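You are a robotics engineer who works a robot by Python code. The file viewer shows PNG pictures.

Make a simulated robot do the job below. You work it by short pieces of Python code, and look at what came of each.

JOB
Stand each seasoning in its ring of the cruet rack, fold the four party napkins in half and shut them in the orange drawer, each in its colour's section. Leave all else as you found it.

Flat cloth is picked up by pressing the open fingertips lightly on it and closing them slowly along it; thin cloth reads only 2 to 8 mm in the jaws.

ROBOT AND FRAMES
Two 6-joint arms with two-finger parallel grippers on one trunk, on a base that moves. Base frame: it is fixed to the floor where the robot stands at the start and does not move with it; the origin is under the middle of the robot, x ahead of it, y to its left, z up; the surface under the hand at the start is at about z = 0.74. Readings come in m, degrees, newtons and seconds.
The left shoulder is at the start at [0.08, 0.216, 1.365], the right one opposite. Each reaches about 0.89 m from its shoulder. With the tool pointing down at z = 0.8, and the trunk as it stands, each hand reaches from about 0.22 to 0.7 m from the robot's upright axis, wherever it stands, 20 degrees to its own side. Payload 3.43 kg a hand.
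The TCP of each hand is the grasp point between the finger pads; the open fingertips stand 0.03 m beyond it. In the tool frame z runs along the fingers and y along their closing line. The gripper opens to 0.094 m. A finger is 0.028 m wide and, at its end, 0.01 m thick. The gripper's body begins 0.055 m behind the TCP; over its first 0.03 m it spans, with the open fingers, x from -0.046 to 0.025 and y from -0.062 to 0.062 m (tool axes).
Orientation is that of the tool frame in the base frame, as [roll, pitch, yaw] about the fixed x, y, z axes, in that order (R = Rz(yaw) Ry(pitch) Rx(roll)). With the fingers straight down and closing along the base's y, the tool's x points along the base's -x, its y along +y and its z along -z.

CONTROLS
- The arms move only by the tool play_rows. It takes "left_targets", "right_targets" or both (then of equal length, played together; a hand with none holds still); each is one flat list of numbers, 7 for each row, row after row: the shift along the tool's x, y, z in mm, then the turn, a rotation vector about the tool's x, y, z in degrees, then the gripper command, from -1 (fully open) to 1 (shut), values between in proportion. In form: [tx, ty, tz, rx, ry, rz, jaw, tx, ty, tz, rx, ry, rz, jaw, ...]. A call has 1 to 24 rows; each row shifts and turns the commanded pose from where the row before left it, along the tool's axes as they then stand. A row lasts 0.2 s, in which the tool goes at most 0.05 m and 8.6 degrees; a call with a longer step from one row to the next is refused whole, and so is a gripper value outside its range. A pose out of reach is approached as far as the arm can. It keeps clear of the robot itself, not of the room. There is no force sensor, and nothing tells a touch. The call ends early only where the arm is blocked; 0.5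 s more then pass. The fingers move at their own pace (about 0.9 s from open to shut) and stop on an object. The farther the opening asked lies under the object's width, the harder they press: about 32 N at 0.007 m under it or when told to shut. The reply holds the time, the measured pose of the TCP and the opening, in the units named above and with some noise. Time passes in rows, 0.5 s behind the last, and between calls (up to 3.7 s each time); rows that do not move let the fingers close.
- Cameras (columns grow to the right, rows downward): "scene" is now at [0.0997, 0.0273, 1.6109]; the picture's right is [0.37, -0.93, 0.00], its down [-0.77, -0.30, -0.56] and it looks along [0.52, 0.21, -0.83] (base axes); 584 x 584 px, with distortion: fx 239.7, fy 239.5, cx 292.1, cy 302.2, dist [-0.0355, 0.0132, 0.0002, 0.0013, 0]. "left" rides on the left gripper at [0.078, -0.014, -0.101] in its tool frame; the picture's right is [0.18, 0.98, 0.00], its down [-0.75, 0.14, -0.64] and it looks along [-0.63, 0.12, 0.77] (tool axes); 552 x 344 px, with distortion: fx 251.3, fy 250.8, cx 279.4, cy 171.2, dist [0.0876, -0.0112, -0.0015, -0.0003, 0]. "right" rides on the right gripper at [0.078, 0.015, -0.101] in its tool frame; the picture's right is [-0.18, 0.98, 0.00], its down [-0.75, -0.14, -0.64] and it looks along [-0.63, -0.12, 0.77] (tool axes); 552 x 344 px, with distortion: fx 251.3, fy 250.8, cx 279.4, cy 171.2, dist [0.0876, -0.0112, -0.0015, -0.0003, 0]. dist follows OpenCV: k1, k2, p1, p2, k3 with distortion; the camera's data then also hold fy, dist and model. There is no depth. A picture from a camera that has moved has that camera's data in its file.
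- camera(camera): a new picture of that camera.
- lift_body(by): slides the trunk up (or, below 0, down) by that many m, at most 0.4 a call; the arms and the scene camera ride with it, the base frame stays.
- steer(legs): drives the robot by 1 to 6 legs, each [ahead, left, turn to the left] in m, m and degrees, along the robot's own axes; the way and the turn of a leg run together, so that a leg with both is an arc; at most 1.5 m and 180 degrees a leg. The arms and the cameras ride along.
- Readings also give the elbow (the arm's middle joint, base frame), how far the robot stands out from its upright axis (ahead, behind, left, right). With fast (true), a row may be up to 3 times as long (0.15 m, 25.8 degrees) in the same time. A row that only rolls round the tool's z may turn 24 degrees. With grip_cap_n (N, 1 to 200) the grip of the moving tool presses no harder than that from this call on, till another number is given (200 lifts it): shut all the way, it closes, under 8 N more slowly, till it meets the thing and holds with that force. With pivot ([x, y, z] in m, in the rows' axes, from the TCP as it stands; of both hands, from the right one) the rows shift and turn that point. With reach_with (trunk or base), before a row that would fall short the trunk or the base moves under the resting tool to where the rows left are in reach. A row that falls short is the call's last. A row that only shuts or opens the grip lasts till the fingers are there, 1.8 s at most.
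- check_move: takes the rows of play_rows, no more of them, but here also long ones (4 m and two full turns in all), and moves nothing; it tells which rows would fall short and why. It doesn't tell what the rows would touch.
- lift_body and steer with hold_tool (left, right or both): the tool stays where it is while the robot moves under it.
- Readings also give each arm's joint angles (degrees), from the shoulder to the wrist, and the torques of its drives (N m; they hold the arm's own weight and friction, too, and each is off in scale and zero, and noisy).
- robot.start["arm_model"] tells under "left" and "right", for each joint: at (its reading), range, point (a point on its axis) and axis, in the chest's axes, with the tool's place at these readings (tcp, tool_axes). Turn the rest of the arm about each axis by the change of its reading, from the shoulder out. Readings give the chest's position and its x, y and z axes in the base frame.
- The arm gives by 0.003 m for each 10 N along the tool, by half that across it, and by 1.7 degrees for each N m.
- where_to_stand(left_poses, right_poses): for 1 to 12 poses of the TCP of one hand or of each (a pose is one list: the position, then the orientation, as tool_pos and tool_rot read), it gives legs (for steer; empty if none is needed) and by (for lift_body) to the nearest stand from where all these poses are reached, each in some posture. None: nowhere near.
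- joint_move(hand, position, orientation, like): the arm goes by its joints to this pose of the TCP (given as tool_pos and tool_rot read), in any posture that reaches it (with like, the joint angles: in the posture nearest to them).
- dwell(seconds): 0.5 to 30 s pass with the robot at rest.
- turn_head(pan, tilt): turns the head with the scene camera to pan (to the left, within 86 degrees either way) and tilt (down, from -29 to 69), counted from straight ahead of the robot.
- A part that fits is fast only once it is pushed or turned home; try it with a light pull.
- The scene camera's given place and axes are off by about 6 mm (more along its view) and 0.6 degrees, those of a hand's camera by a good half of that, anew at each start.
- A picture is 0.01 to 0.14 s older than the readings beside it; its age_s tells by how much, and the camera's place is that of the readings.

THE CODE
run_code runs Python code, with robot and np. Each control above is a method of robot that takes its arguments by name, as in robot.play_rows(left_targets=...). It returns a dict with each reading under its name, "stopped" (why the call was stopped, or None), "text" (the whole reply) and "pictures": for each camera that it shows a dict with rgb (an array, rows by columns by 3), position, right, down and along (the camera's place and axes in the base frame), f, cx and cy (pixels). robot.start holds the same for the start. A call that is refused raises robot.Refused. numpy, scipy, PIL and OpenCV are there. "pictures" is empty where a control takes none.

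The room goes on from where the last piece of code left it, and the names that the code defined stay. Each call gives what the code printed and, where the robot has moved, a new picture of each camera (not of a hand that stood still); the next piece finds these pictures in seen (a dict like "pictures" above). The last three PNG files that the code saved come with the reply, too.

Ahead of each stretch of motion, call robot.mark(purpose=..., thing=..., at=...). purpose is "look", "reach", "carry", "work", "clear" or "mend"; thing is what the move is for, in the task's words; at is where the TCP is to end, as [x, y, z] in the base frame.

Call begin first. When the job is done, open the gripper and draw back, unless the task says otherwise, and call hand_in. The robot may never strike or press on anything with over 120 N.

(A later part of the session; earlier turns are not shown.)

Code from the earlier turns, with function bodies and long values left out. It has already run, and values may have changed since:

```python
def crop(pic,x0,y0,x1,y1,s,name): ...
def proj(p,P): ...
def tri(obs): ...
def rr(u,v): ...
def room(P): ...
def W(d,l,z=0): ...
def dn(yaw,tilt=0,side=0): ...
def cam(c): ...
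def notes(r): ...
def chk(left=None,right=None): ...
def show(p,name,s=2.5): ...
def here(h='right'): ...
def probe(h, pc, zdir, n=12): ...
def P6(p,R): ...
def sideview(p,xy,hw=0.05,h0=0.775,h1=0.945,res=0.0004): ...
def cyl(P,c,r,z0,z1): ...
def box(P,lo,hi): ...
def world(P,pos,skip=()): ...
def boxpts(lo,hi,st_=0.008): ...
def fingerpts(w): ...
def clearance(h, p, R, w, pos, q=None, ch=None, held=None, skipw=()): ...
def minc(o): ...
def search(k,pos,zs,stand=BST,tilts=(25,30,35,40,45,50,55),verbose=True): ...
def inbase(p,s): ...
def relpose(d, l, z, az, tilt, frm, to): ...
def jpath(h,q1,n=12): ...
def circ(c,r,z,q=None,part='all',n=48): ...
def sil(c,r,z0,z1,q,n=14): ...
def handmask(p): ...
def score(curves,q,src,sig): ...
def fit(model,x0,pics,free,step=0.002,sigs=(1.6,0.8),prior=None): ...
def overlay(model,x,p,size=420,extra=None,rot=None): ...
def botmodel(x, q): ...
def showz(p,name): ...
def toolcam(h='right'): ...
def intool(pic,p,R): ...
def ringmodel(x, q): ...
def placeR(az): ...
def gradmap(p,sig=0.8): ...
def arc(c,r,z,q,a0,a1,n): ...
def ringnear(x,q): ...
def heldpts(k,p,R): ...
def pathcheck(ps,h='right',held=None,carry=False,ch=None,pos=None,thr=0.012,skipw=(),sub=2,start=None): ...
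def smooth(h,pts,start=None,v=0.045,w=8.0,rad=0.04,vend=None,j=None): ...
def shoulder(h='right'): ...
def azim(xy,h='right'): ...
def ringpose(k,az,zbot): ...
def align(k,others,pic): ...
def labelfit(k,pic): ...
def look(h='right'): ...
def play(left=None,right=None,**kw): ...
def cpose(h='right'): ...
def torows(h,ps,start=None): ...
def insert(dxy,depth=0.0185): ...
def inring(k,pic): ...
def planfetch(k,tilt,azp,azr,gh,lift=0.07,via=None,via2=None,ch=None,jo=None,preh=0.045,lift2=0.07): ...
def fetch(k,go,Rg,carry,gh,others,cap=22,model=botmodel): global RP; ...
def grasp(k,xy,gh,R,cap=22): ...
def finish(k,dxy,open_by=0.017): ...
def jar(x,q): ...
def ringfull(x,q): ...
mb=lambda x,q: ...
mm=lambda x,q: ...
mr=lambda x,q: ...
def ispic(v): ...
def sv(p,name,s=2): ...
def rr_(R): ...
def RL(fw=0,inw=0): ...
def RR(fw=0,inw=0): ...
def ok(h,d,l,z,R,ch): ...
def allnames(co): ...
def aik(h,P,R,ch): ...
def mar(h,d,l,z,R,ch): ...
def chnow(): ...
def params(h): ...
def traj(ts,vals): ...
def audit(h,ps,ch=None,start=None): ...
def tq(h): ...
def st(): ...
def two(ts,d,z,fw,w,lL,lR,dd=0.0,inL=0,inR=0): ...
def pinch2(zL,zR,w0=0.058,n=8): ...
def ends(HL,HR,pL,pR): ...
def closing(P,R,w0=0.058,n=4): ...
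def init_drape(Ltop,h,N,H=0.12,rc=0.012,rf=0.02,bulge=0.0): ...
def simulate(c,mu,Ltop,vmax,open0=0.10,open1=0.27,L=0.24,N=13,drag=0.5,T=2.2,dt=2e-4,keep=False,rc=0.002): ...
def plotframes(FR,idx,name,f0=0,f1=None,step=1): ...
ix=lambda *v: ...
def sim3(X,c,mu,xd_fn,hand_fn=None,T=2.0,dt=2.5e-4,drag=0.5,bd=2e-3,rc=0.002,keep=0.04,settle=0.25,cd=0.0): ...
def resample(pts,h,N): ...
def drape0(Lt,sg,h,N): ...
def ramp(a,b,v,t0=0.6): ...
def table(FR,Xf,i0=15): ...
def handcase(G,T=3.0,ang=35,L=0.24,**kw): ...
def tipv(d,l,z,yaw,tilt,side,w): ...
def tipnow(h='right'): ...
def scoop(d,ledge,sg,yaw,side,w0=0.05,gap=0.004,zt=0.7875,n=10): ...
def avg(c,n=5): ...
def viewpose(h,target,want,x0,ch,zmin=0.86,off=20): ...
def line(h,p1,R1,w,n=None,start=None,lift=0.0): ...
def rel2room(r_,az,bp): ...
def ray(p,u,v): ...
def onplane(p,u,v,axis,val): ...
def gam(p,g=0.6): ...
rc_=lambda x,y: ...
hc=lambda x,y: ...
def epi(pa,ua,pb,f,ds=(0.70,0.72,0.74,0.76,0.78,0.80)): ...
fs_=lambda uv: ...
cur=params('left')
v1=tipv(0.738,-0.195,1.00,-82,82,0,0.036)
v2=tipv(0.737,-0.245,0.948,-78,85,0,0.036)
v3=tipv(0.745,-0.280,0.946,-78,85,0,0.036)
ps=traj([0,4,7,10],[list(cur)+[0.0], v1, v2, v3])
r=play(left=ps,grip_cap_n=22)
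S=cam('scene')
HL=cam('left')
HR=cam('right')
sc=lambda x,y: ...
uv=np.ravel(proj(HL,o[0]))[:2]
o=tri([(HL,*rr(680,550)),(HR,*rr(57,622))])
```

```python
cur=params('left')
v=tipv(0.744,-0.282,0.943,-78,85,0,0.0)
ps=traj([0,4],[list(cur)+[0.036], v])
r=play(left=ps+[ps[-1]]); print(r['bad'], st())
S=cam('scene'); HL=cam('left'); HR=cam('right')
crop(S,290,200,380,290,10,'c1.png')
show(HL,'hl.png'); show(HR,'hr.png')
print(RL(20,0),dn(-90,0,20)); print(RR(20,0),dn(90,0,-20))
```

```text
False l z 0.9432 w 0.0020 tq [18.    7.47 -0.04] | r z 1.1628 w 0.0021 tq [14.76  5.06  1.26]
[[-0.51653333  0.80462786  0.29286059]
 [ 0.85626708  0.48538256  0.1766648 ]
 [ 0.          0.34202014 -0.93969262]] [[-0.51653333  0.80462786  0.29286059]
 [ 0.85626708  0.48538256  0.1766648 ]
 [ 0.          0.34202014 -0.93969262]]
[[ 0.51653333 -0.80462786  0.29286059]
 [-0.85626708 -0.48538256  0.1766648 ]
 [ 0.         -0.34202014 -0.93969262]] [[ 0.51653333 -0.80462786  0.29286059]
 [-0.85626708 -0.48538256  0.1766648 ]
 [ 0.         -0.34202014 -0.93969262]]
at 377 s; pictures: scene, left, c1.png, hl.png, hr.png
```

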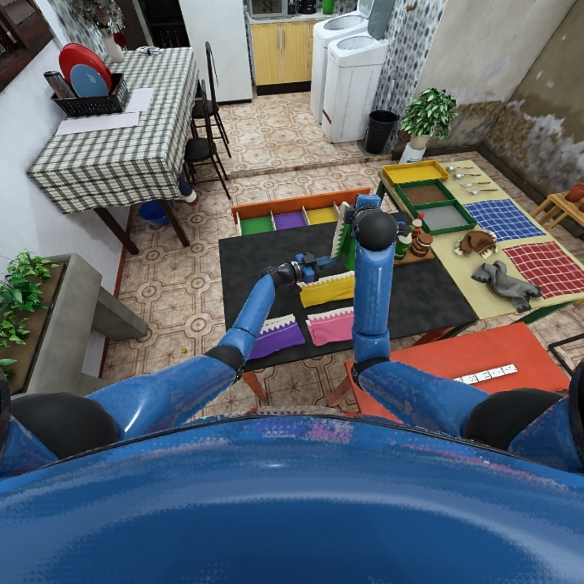

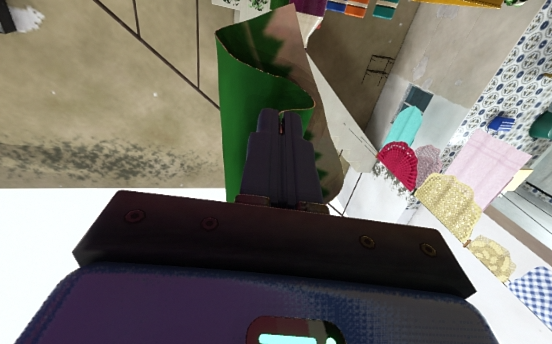

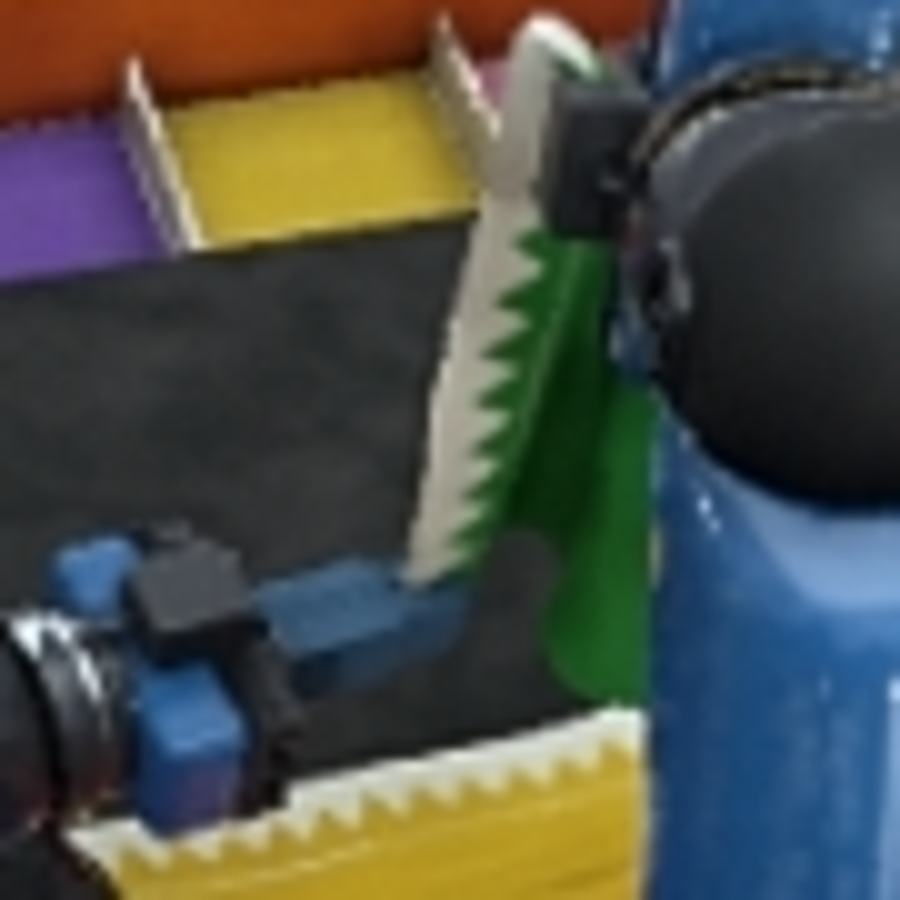

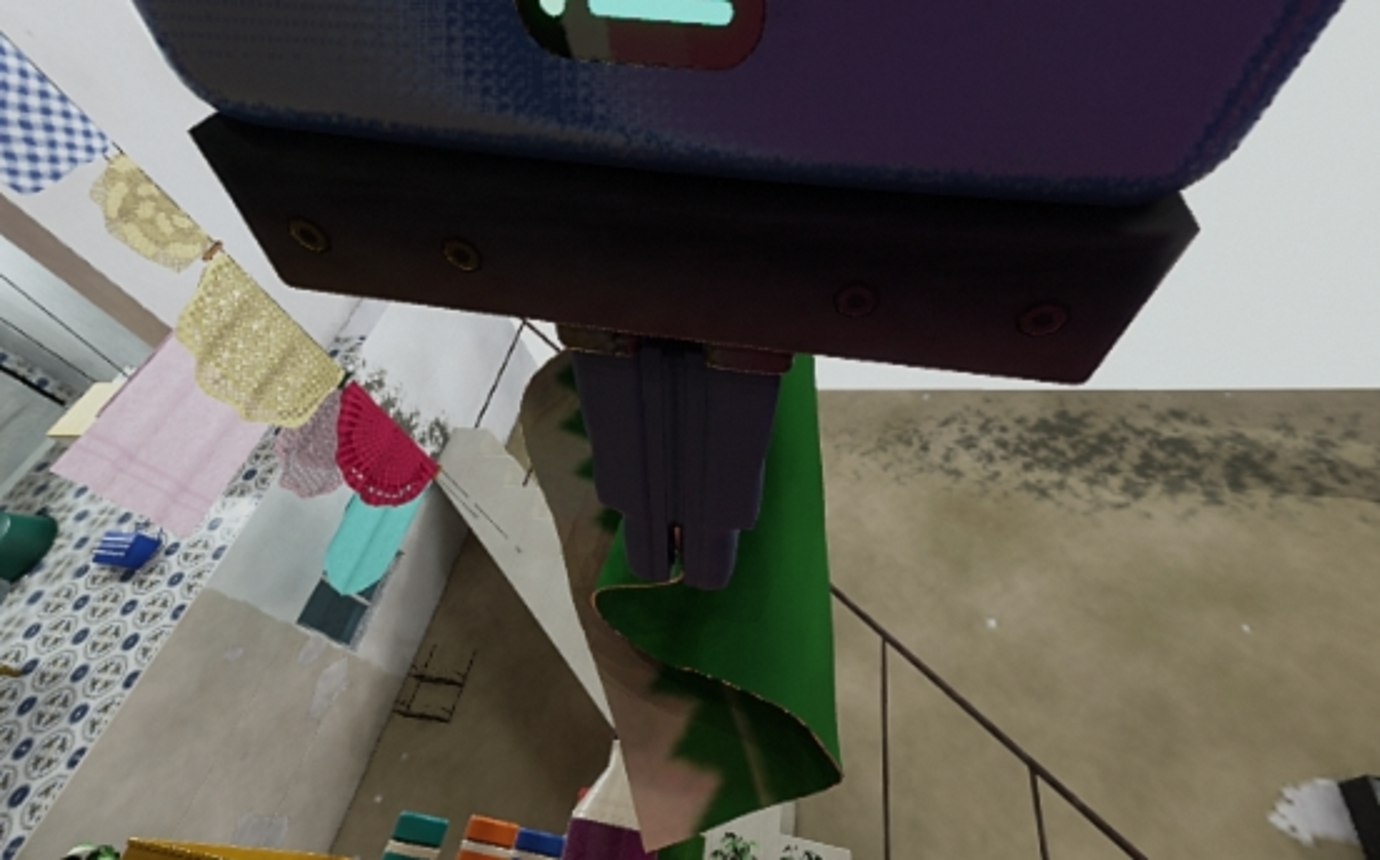

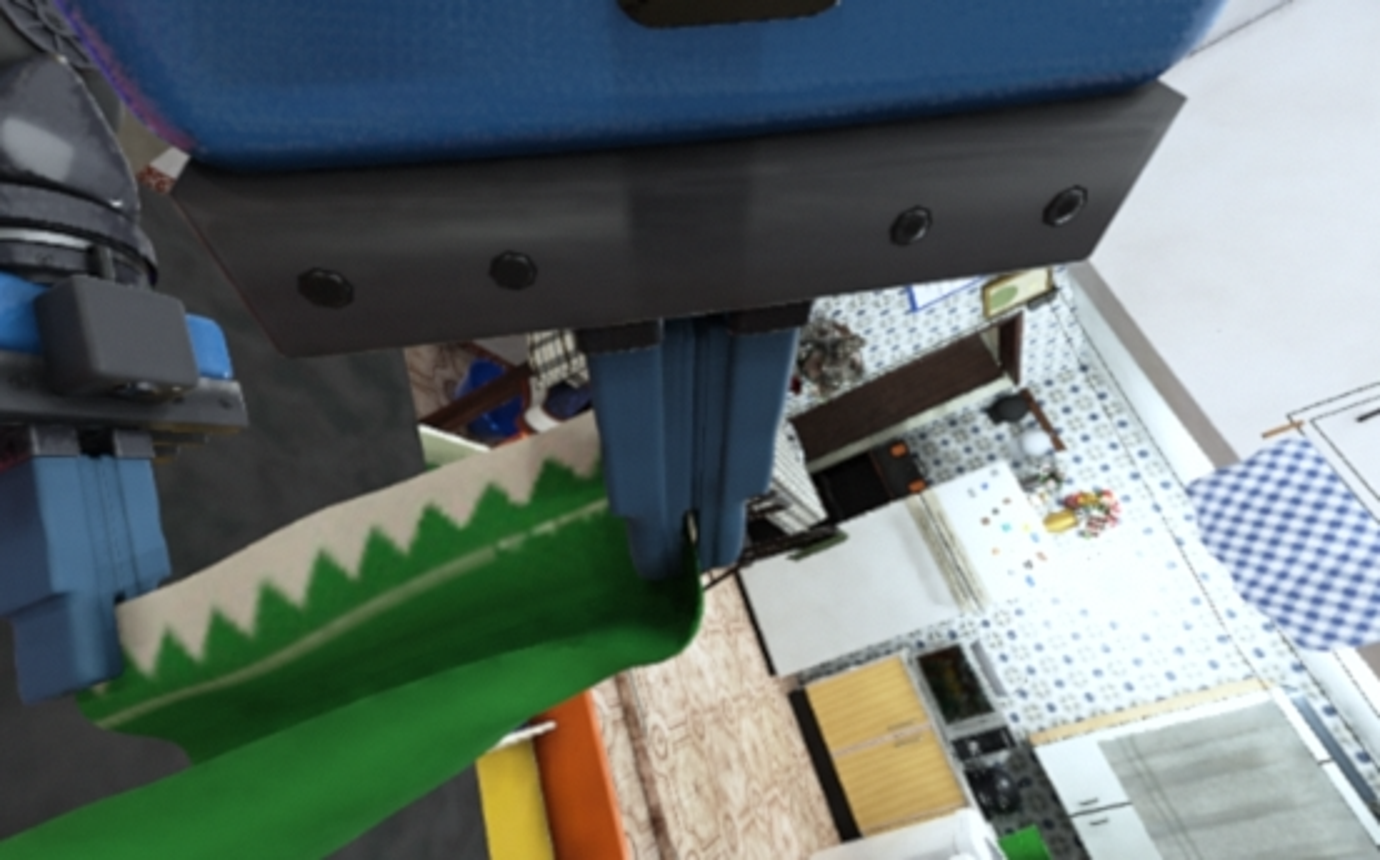

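```python
tR0=tipnow('right'); tL0=tipnow('left'); pR=params('right'); pL=params('left')
print(tR0,tL0,np.linalg.norm(tR0-tL0),pR,pL)
def tipof(p,ext=0.034):
    return room(p[0]+p[1][:,2]*ext) if isinstance(p,(tuple,list)) else None
def tv(d,l,z,yaw,tilt,side,w,ext=0.034):
    R=dn(yaw,tilt,side); P=W(d,l,z)-R[:,2]*ext; q=room(P); return [q[0],q[1],q[2],yaw,tilt,side,w]
tR0=room(cpose('right')[0]+cpose('right')[1][:,2]*0.034); tL0=room(cpose('left')[0]+cpose('left')[1][:,2]*0.034)
print(tR0,tL0,np.linalg.norm(tR0-tL0))
N=16; VL=[];VR=[]
phi0=np.arctan2(tL0[1]-tR0[1],tR0[2]-tL0[2])
for i in range(N+1):
    s=i/N; s=s*s*(3-2*s)*0.5+0.5*s
    tR=tR0+(np.array([0.785,-0.115,1.095])-tR0)*np.array([s,s,s**2.5])
    ph=phi0+(np.pi/2-phi0)*s; dist=np.linalg.norm(tR0-tL0)+(0.203-np.linalg.norm(tR0-tL0))*min(1,4*s)
    tL=tR+np.array([(tL0[0]-tR0[0])*(1-s),dist*np.sin(ph),-dist*np.cos(ph)])
    VR.append(tv(*tR,pR[3]+(90-pR[3])*s,pR[4]+(6-pR[4])*s,pR[5]+(-42-pR[5])*s,0))
    VL.append(tv(*tL,pL[3]+(-90-pL[3])*s,pL[4]+(8-pL[4])*s,pL[5]+(42-pL[5])*s,0))
psL=traj(list(range(N+1)),VL); psR=traj(list(range(N+1)),VR)
audit('left',psL); audit('right',psR)
print(np.round(VL[-1],3),np.round(VR[-1],3))
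print(chk(left=psL,right=psR))
```

```text
[ 0.7442 -0.3189  1.1487] [ 0.7429 -0.286   0.9405] 0.210787428467639 [  0.7191      -0.3107       1.1628      72.1872826   -0.21230811
 -61.89983657] [ 7.37800000e-01 -2.52800000e-01  9.45600000e-01 -7.80000000e+01
  8.50000000e+01  7.10693463e-11]
[ 0.7476 -0.32    1.1468] [ 0.7448 -0.2859  0.9426] 0.2070465889600696
left 16 rows; step 0.033 m 6.6 deg; margin (9.4, 'q6', 14) end q [   1.   21.    0.  128.    0. -105.  -81.]
right 16 rows; step 0.016 m 2.4 deg; margin (17.4, 'q6', 11) end q [-23.  31.   0. 109.  -2. -97. -82.]
[  0.762   0.093   1.12  -90.      8.     42.      0.   ] [  0.762  -0.119   1.12   90.      6.    -42.      0.   ]
every row is in reach
at 377 s; pictures: scene
```

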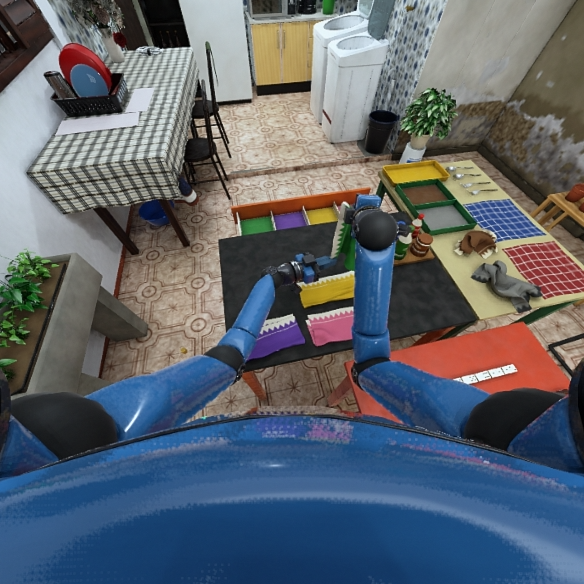

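```python
robot.mark(purpose='mend',thing='green napkin',at=list(W(*VR[-1][:3])))
r=play(left=psL,right=psR); print(r['bad'], st())
S=cam('scene'); HL=cam('left'); HR=cam('right')
crop(S,190,190,370,370,6,'c1.png')
show(HL,'hl.png'); show(HR,'hr.png')
```

```text
False l z 1.1184 w 0.0020 tq [14.86  5.04  0.86] | r z 1.1177 w 0.0021 tq [18.42  5.08  0.94]
at 381 s; pictures: scene, right, left, c1.png, hl.png, hr.png
```

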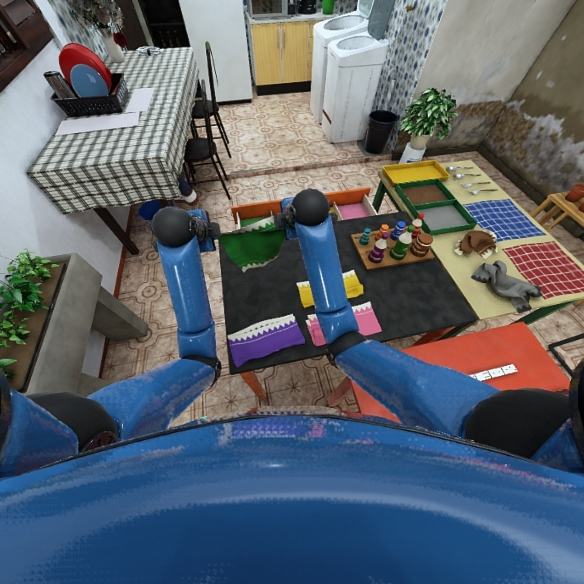

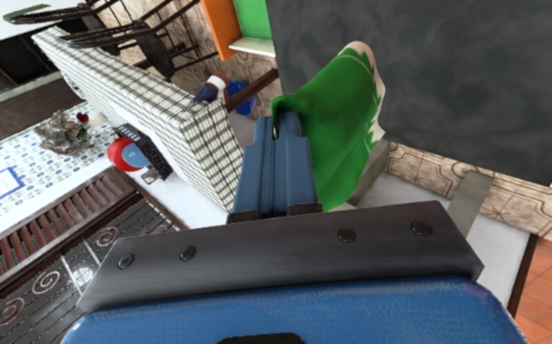

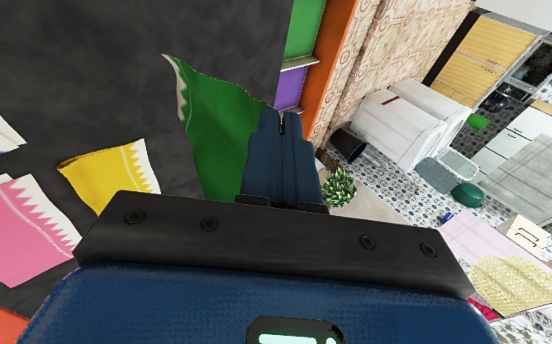

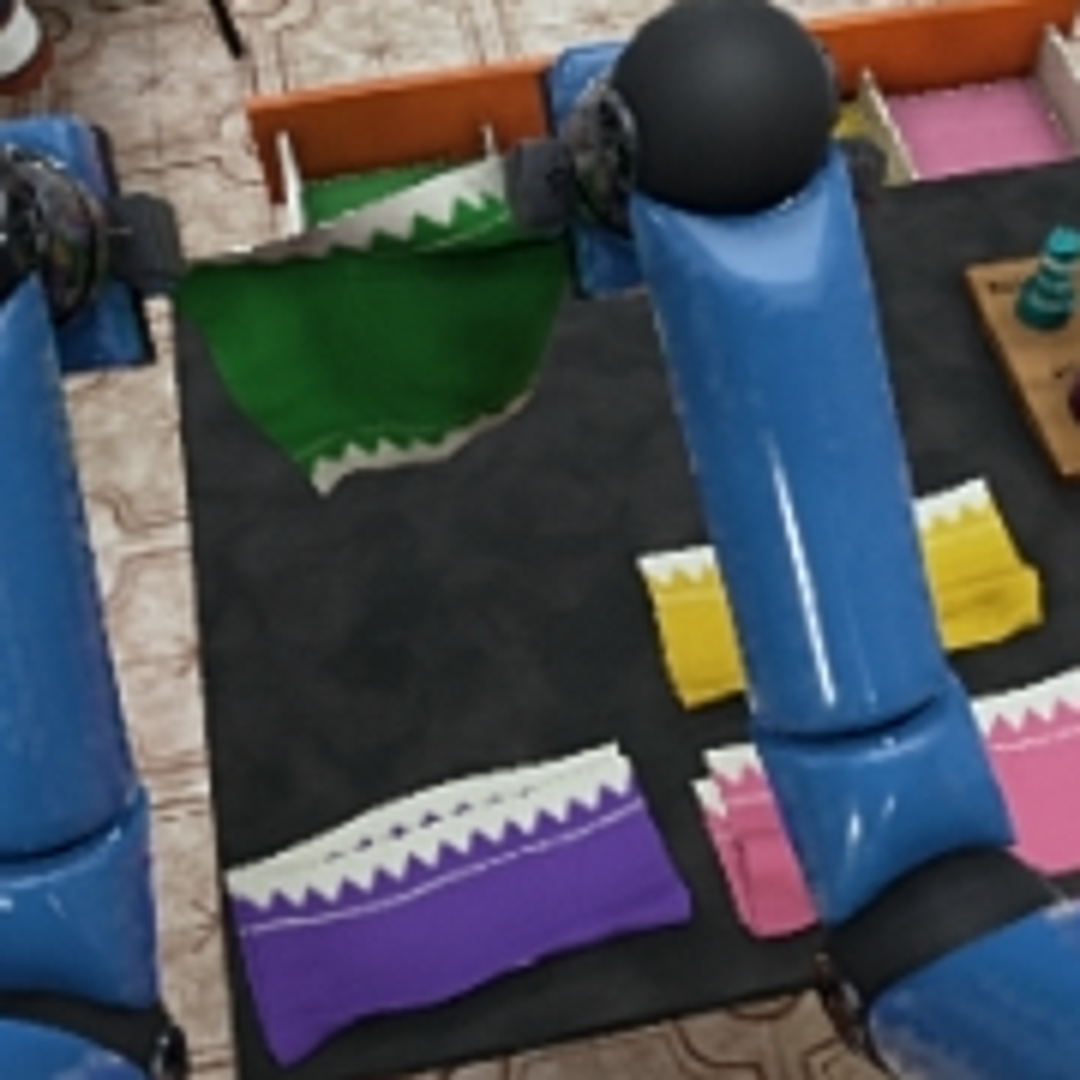

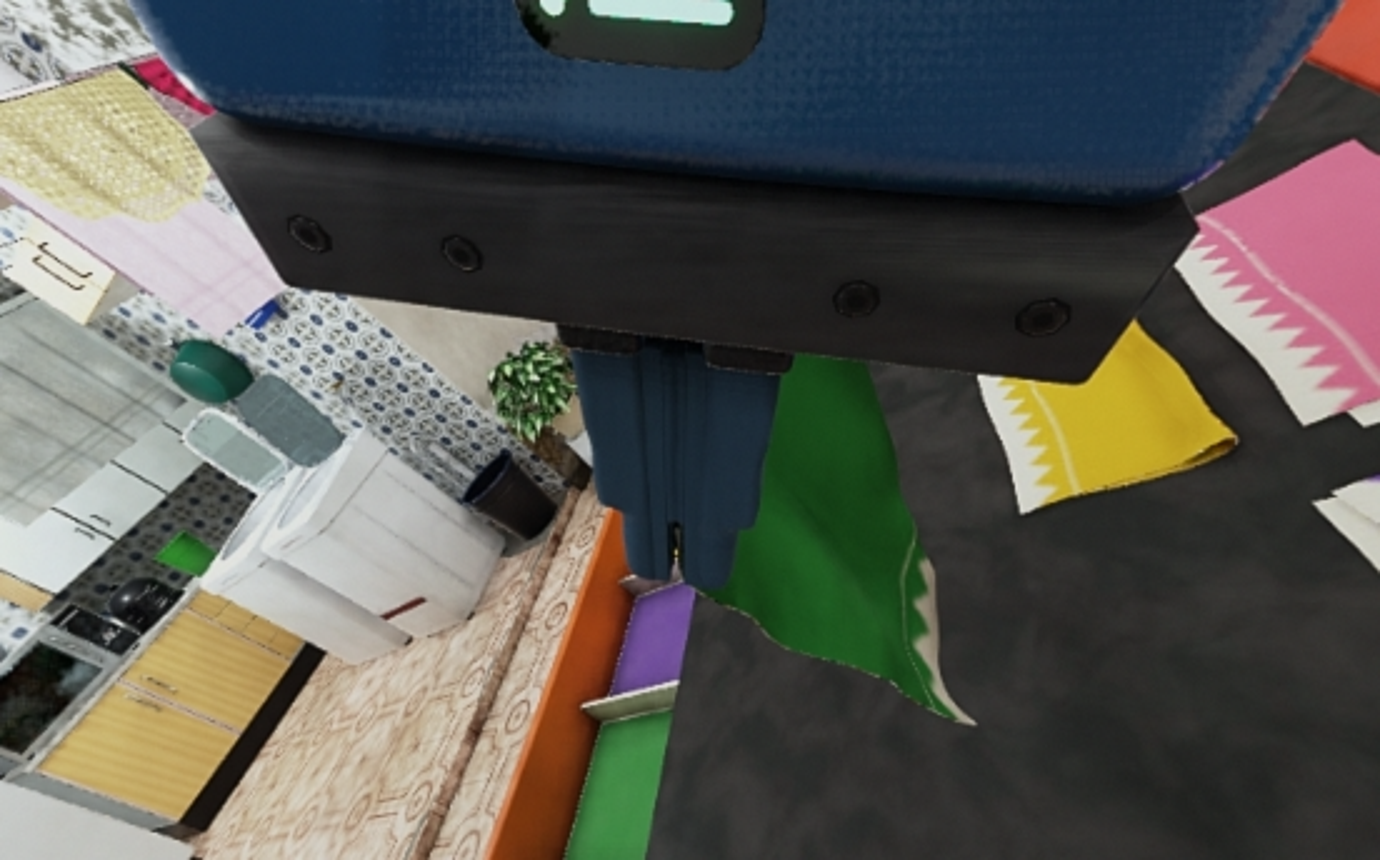

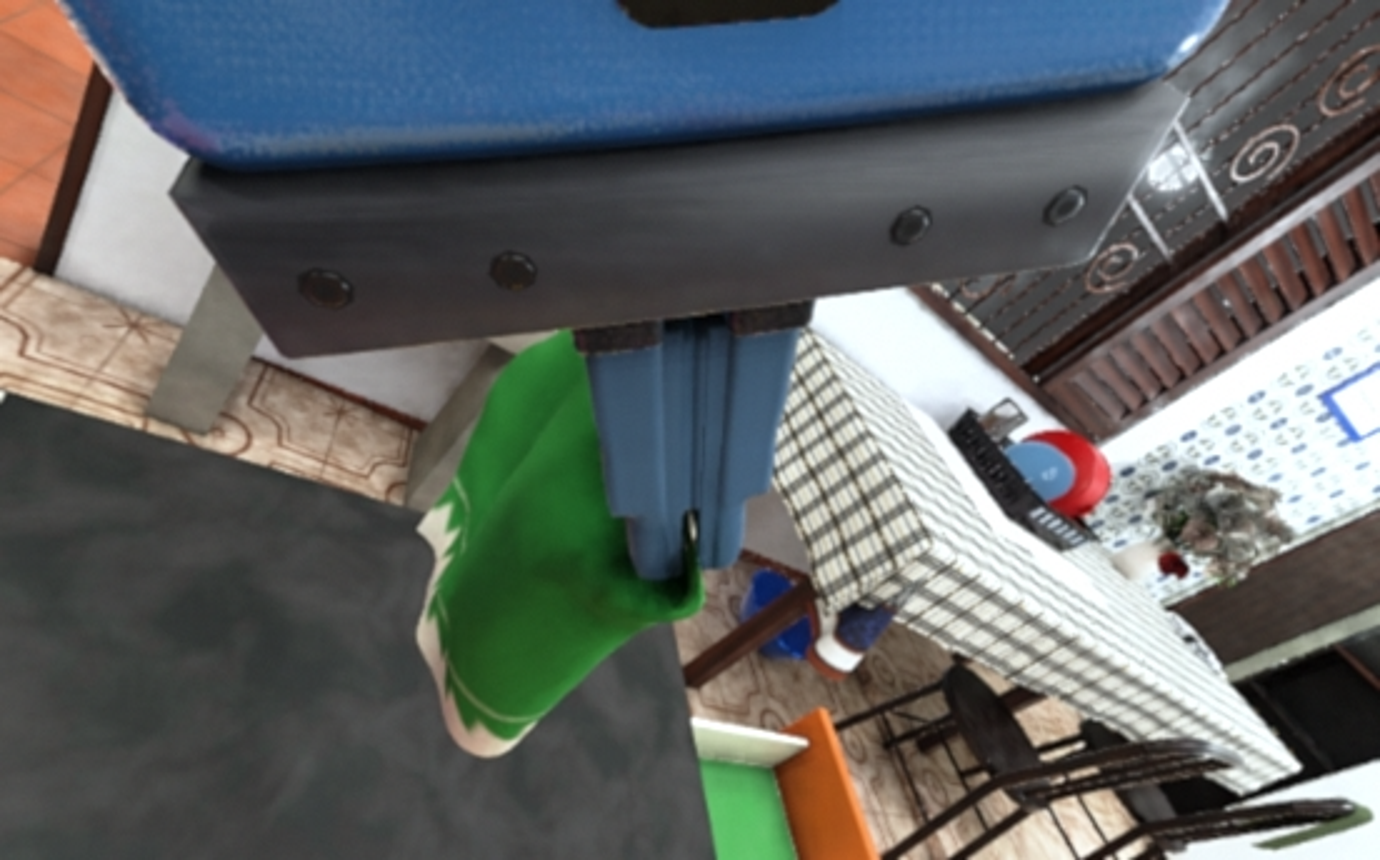

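```python
Sa=avg('scene',6); HLa=avg('left',3); HRa=avg('right',3)
crop(Sa,205,205,305,285,11,'c1.png')
show(gam(HLa,0.75),'hl.png'); show(gam(HRa,0.75),'hr.png')
sc=lambda x,y:(190+x/6-0.5,190+y/6-0.5)
o=tri([(S,*sc(322,492)),(HL,*rr(975,722))]); print('C',room(o[0]),o[1:]); uv=np.ravel(proj(HR,o[0]))[:2]; print((551-uv[0])*2.5,(343-uv[1])*2.5)
o=tri([(S,*sc(533,395)),(HR,*rr(480,757))]); print('bend',room(o[0]),o[1:])
print(tipnow('left'),tipnow('right'))
```

```text
C [0.7961 0.0317 0.8926] ([array([ 0.1, -0.3]), array([-1.1, -0.7])],)
417.21800811980927 521.4722634654471
bend [ 0.8238 -0.1014  0.9174] ([array([-0.5, -0.7]), array([ 2.7, -1.8])],)
[0.7821 0.0841 1.0963] [ 0.7816 -0.1185  1.0956]
at 382 s; pictures: c1.png, hl.png, hr.png
```

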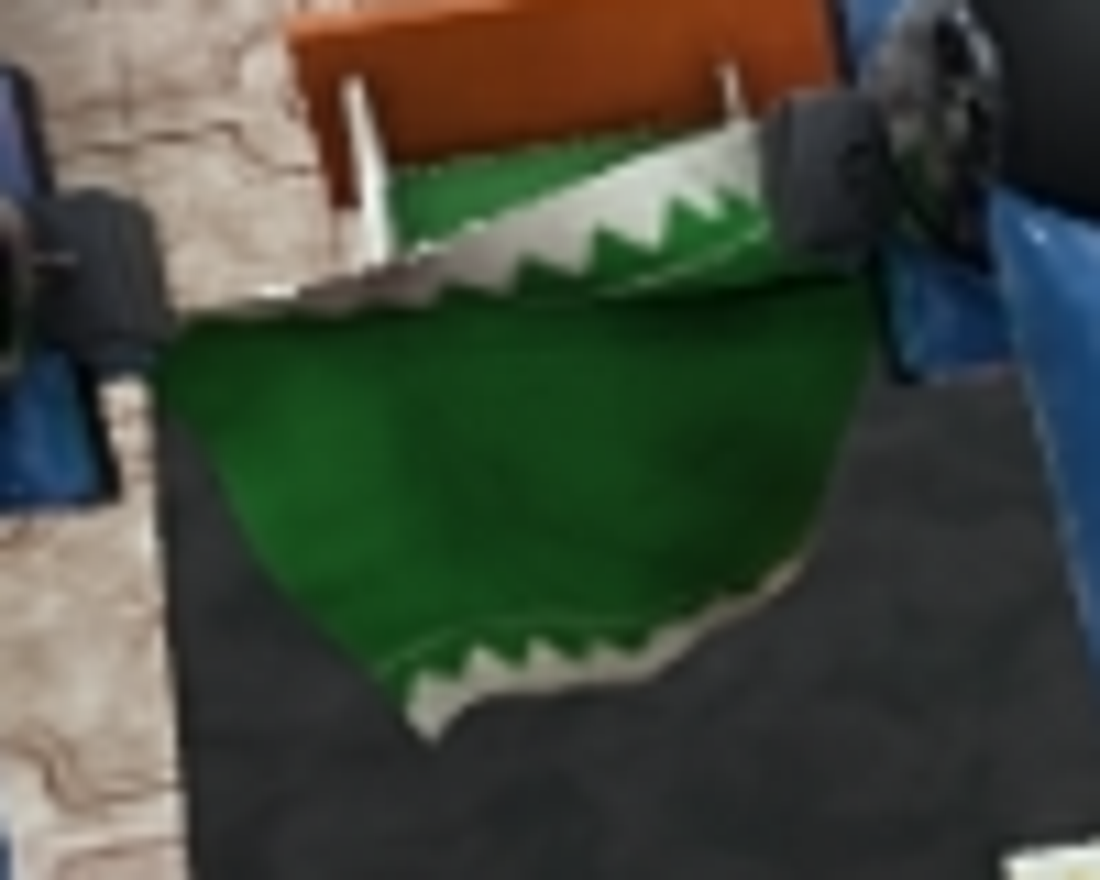

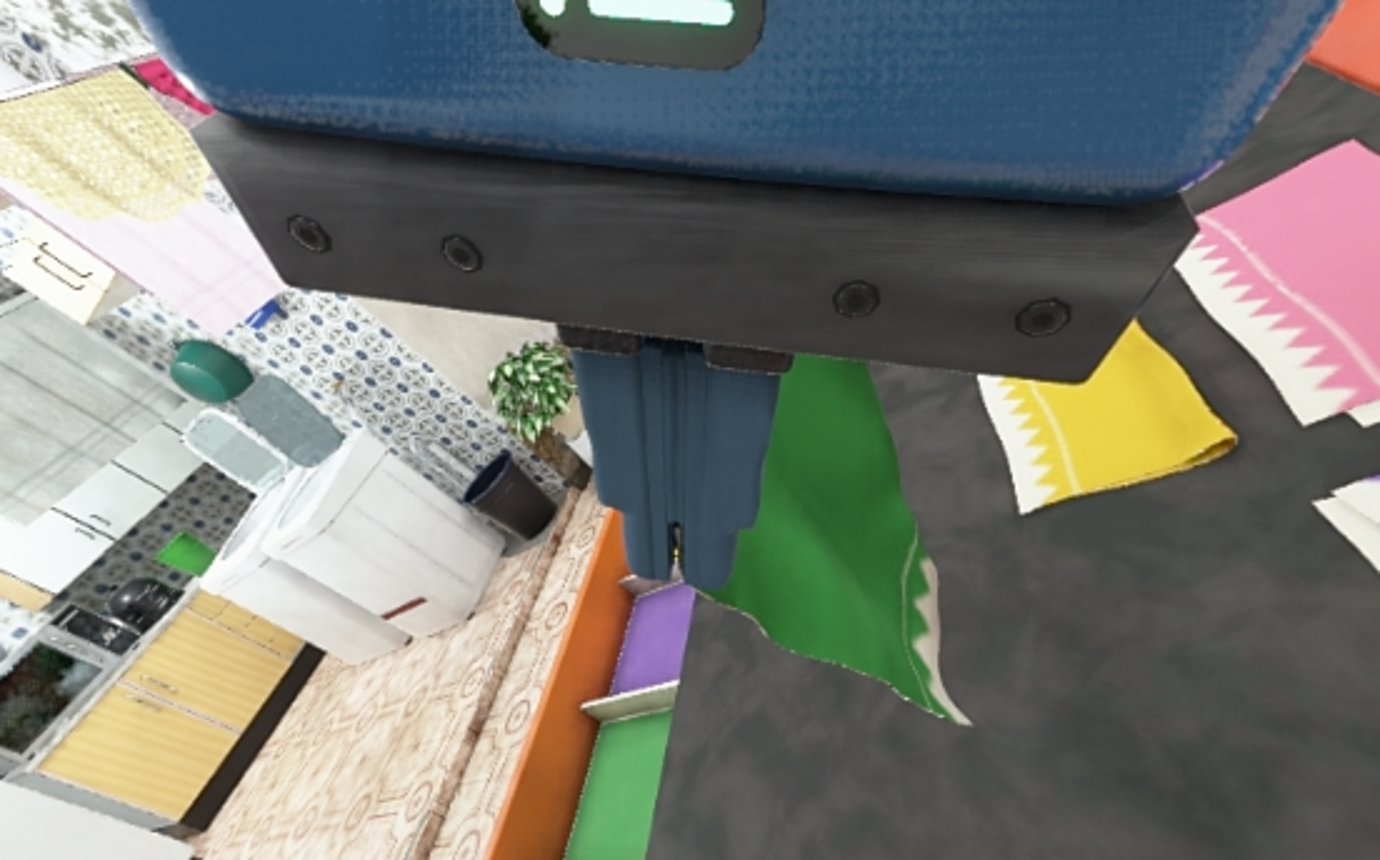

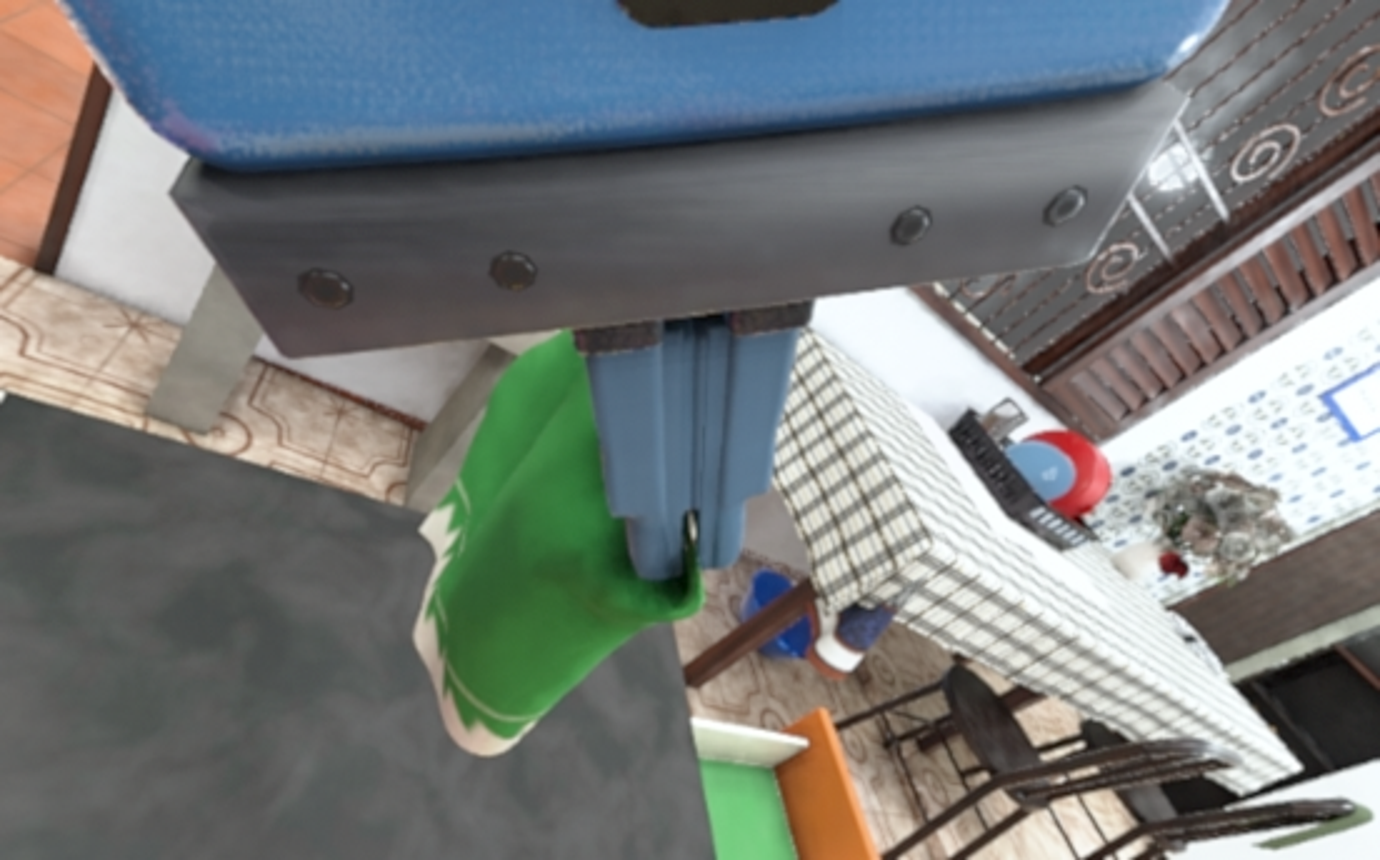

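```python
pL=list(params('left'))+[0]; pR=list(params('right'))+[0]
vL=tv(0.79,0.100,1.092,-90,8,40,0); vR=tv(0.79,-0.100,1.026,86,-8,-36,0)
psL=traj([0,5],[pL,vL]); psR=traj([0,5],[pR,vR])
audit('left',psL); audit('right',psR)
robot.mark(purpose='mend',thing='green napkin',at=list(W(*vR[:3])))
r=play(left=psL,right=psR); print(r['bad'], st())
S=cam('scene'); HL=cam('left'); HR=cam('right')
crop(S,205,205,315,295,10,'c1.png')
show(gam(HL,0.75),'hl.png'); show(gam(HR,0.75),'hr.png')
```

```text
left 5 rows; step 0.003 m 0.4 deg; margin (7.9, 'q6', 4) end q [   3.   22.    0.  126.    2. -107.  -82.]
right 5 rows; step 0.014 m 3.6 deg; margin (18.5, 'q6', 0) end q [-32.  32.   0.  94. -21. -95. -71.]
False l z 1.1158 w 0.0020 tq [15.98  5.6   0.97] | r z 1.0504 w 0.0021 tq [17.7   5.82  0.61]
at 383 s; pictures: scene, right, left, c1.png, hl.png, hr.png
```

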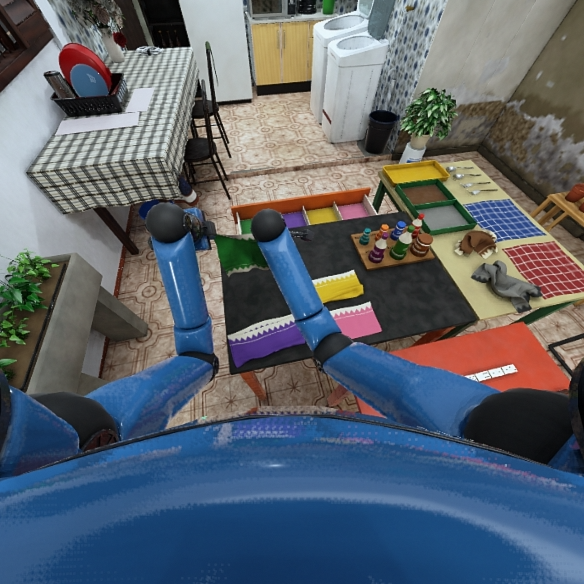

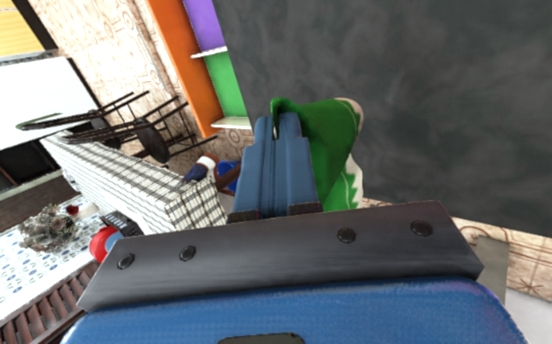

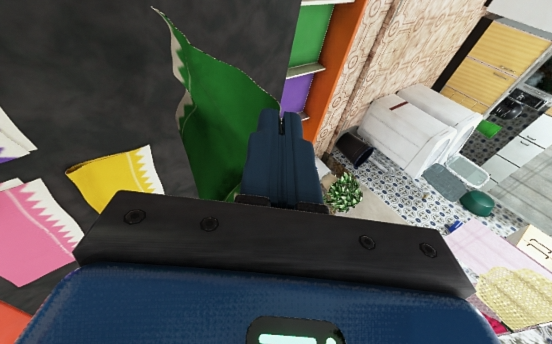

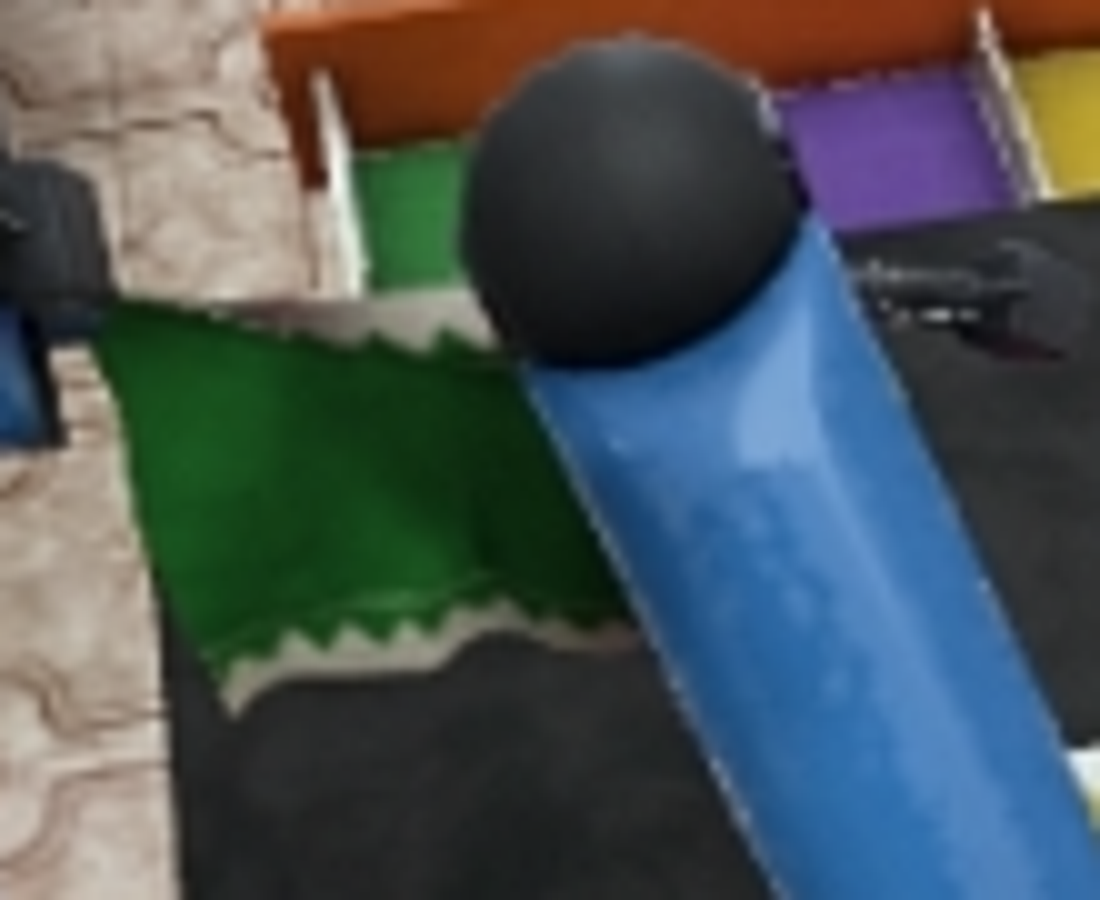

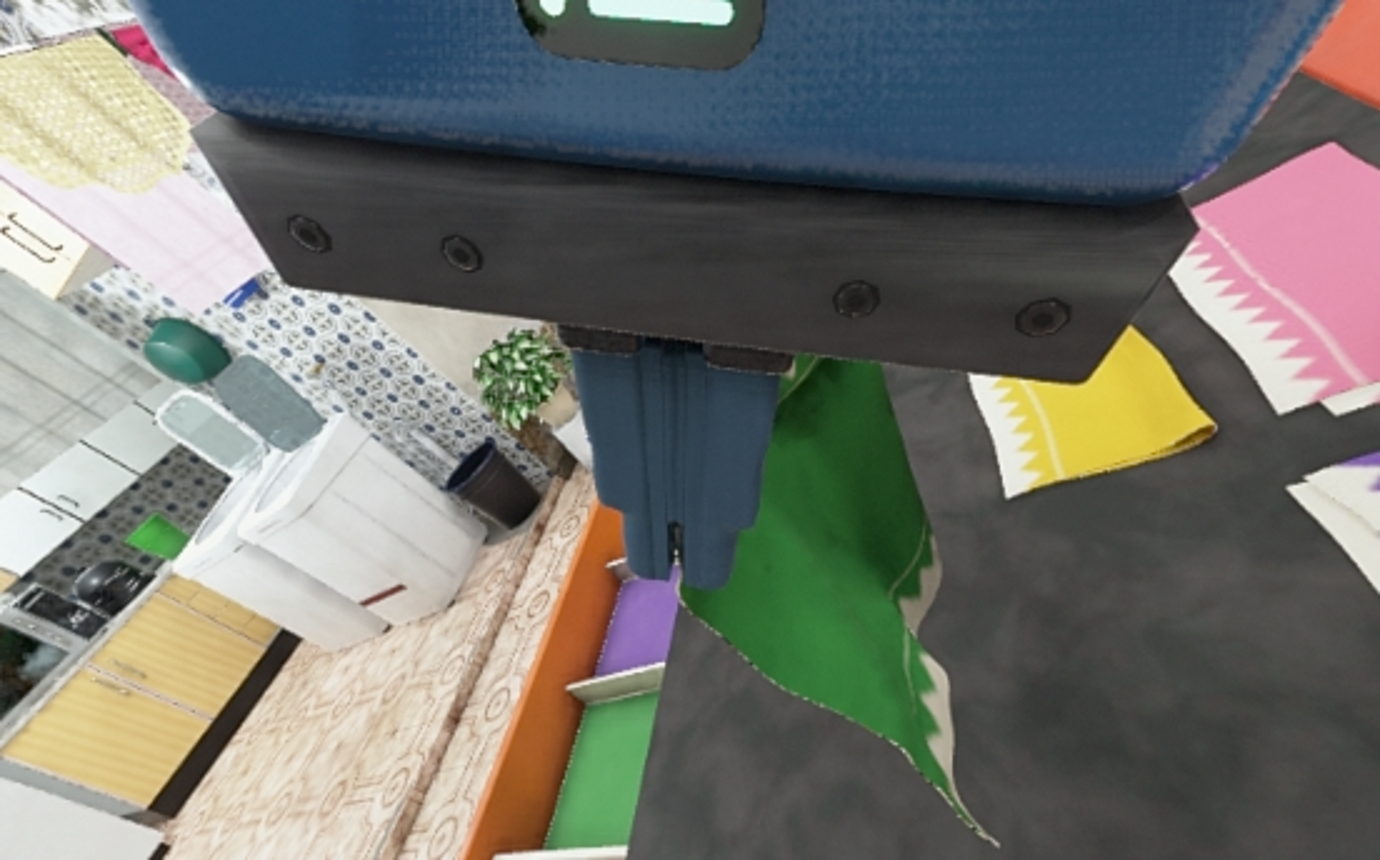

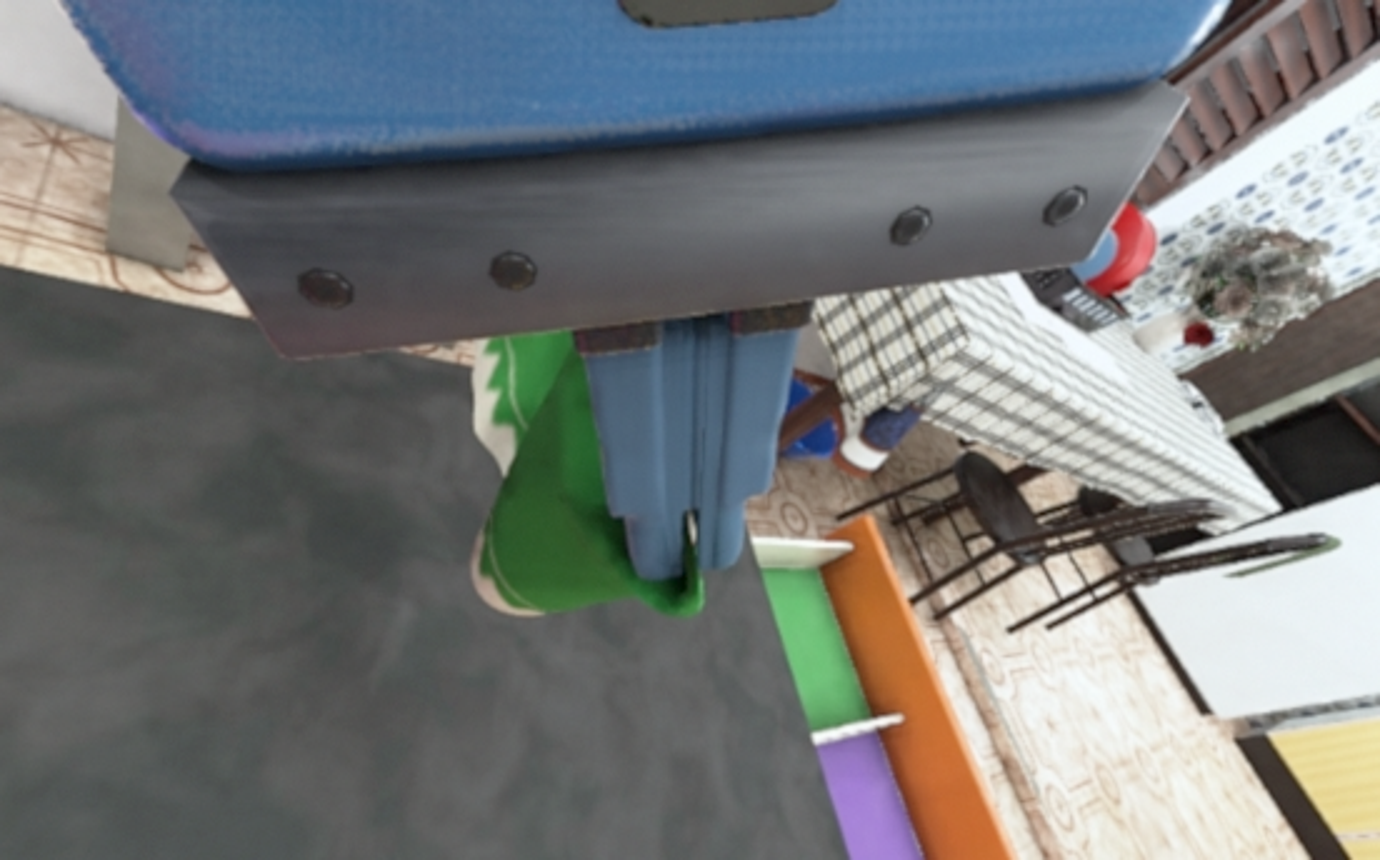

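```python
def tipc(h): 
    p=cpose(h); return room(p[0]+p[1][:,2]*0.034)
tL0=tipc('left'); tR0=tipc('right'); pL=params('left'); pR=params('right')
N=13; VL=[];VR=[]
phi0=np.arctan2(tL0[1]-tR0[1],tL0[2]-tR0[2]); d0=np.linalg.norm(tL0-tR0)
for i in range(N+1):
    s=i/N; s=s*s*(3-2*s)*0.5+0.5*s
    tL=tL0+(np.array([0.725,0.115,1.18])-tL0)*np.array([s,s,1-(1-s)**1.5])
    ph=phi0+(np.radians(22)-phi0)*s; dist=d0+(0.195-d0)*min(1,3*s)
    tR=tL+np.array([0,-dist*np.sin(ph),-dist*np.cos(ph)])
    VL.append(tv(*tL,pL[3]+(-76-pL[3])*s,pL[4]+(0-pL[4])*s,pL[5]+(62-pL[5])*s,0))
    VR.append(tv(*tR,pR[3]+(78-pR[3])*s,pR[4]+(62-pR[4])*s,pR[5]+(0-pR[5])*s,0))
ts=list(range(N+1))
VL+= [VL[-1],VL[-1]]; ts+=[N+2,N+6]
VR+= [VR[-1][:6]+[0.03], tv(0.70,-0.045,0.975,78,80,0,0.04)]
psL=traj(ts,VL); psR=traj(ts,VR)
audit('left',psL); audit('right',psR)
print(tR,chk(left=psL,right=psR))
```

```text
left 19 rows; step 0.011 m 2.9 deg; margin (3.1, 'q4', 12) end q [ -16.   16.    0.  144.  -37. -102.  -76.]
right 19 rows; step 0.039 m 7.4 deg; margin (14.3, 'q6', 4) end q [ -6.  19.   0.  78.  79. -85. -82.]
[0.725      0.04195171 0.99919915] every row is in reach
at 384 s; pictures: scene
```

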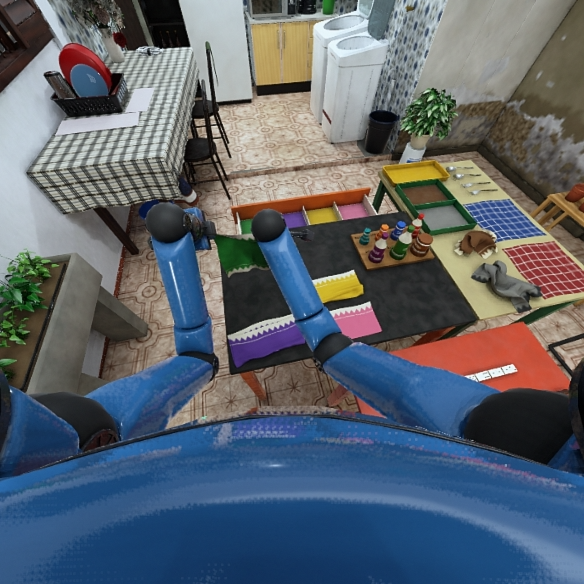

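```python
VL=[];VR=[]
for i in range(N+1):
    s=i/N; s=s*s*(3-2*s)*0.5+0.5*s
    tL=tL0+(np.array([0.752,0.110,1.18])-tL0)*np.array([s,s,1-(1-s)**1.5])
    ph=phi0+(np.radians(22)-phi0)*s; dist=d0+(0.195-d0)*min(1,3*s)
    tR=tL+np.array([-0.005*s,-dist*np.sin(ph),-dist*np.cos(ph)])
    VL.append(tv(*tL,pL[3]+(-78-pL[3])*s,pL[4]+(0-pL[4])*s,pL[5]+(60-pL[5])*s,0))
    VR.append(tv(*tR,pR[3]+(76-pR[3])*s,pR[4]+(62-pR[4])*s,pR[5]+(0-pR[5])*s,0))
ts=list(range(N+1))
VL+= [VL[-1],VL[-1]]; ts+=[N+3,N+7]
VR+= [VR[-1][:6]+[0.03], tv(0.725,-0.035,0.975,76,80,0,0.04)]
psL=traj(ts,VL); psR=traj(ts,VR)
audit('left',psL); audit('right',psR)
robot.mark(purpose='mend',thing='green napkin',at=list(W(*VR[-1][:3])))
r=play(left=psL,right=psR); print(r['bad'], st())
S=cam('scene'); HL=cam('left'); HR=cam('right')
crop(S,170,190,310,310,8,'c1.png')
show(gam(HL,0.75),'hl.png'); show(gam(HR,0.75),'hr.png')
```

```text
left 20 rows; step 0.010 m 2.6 deg; margin (7.1, 'q6', 4) end q [ -13.   19.    0.  139.  -32. -102.  -77.]
right 20 rows; step 0.032 m 7.4 deg; margin (15.1, 'q6', 4) end q [ -8.  21.   0.  74.  79. -81. -83.]
False l z 1.1958 w 0.0020 tq [13.06  4.11  1.2 ] | r z 0.9784 w 0.0397 tq [17.29  6.67  0.17]
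at 395 s; pictures: scene, right, left, c1.png, hl.png, hr.png
```

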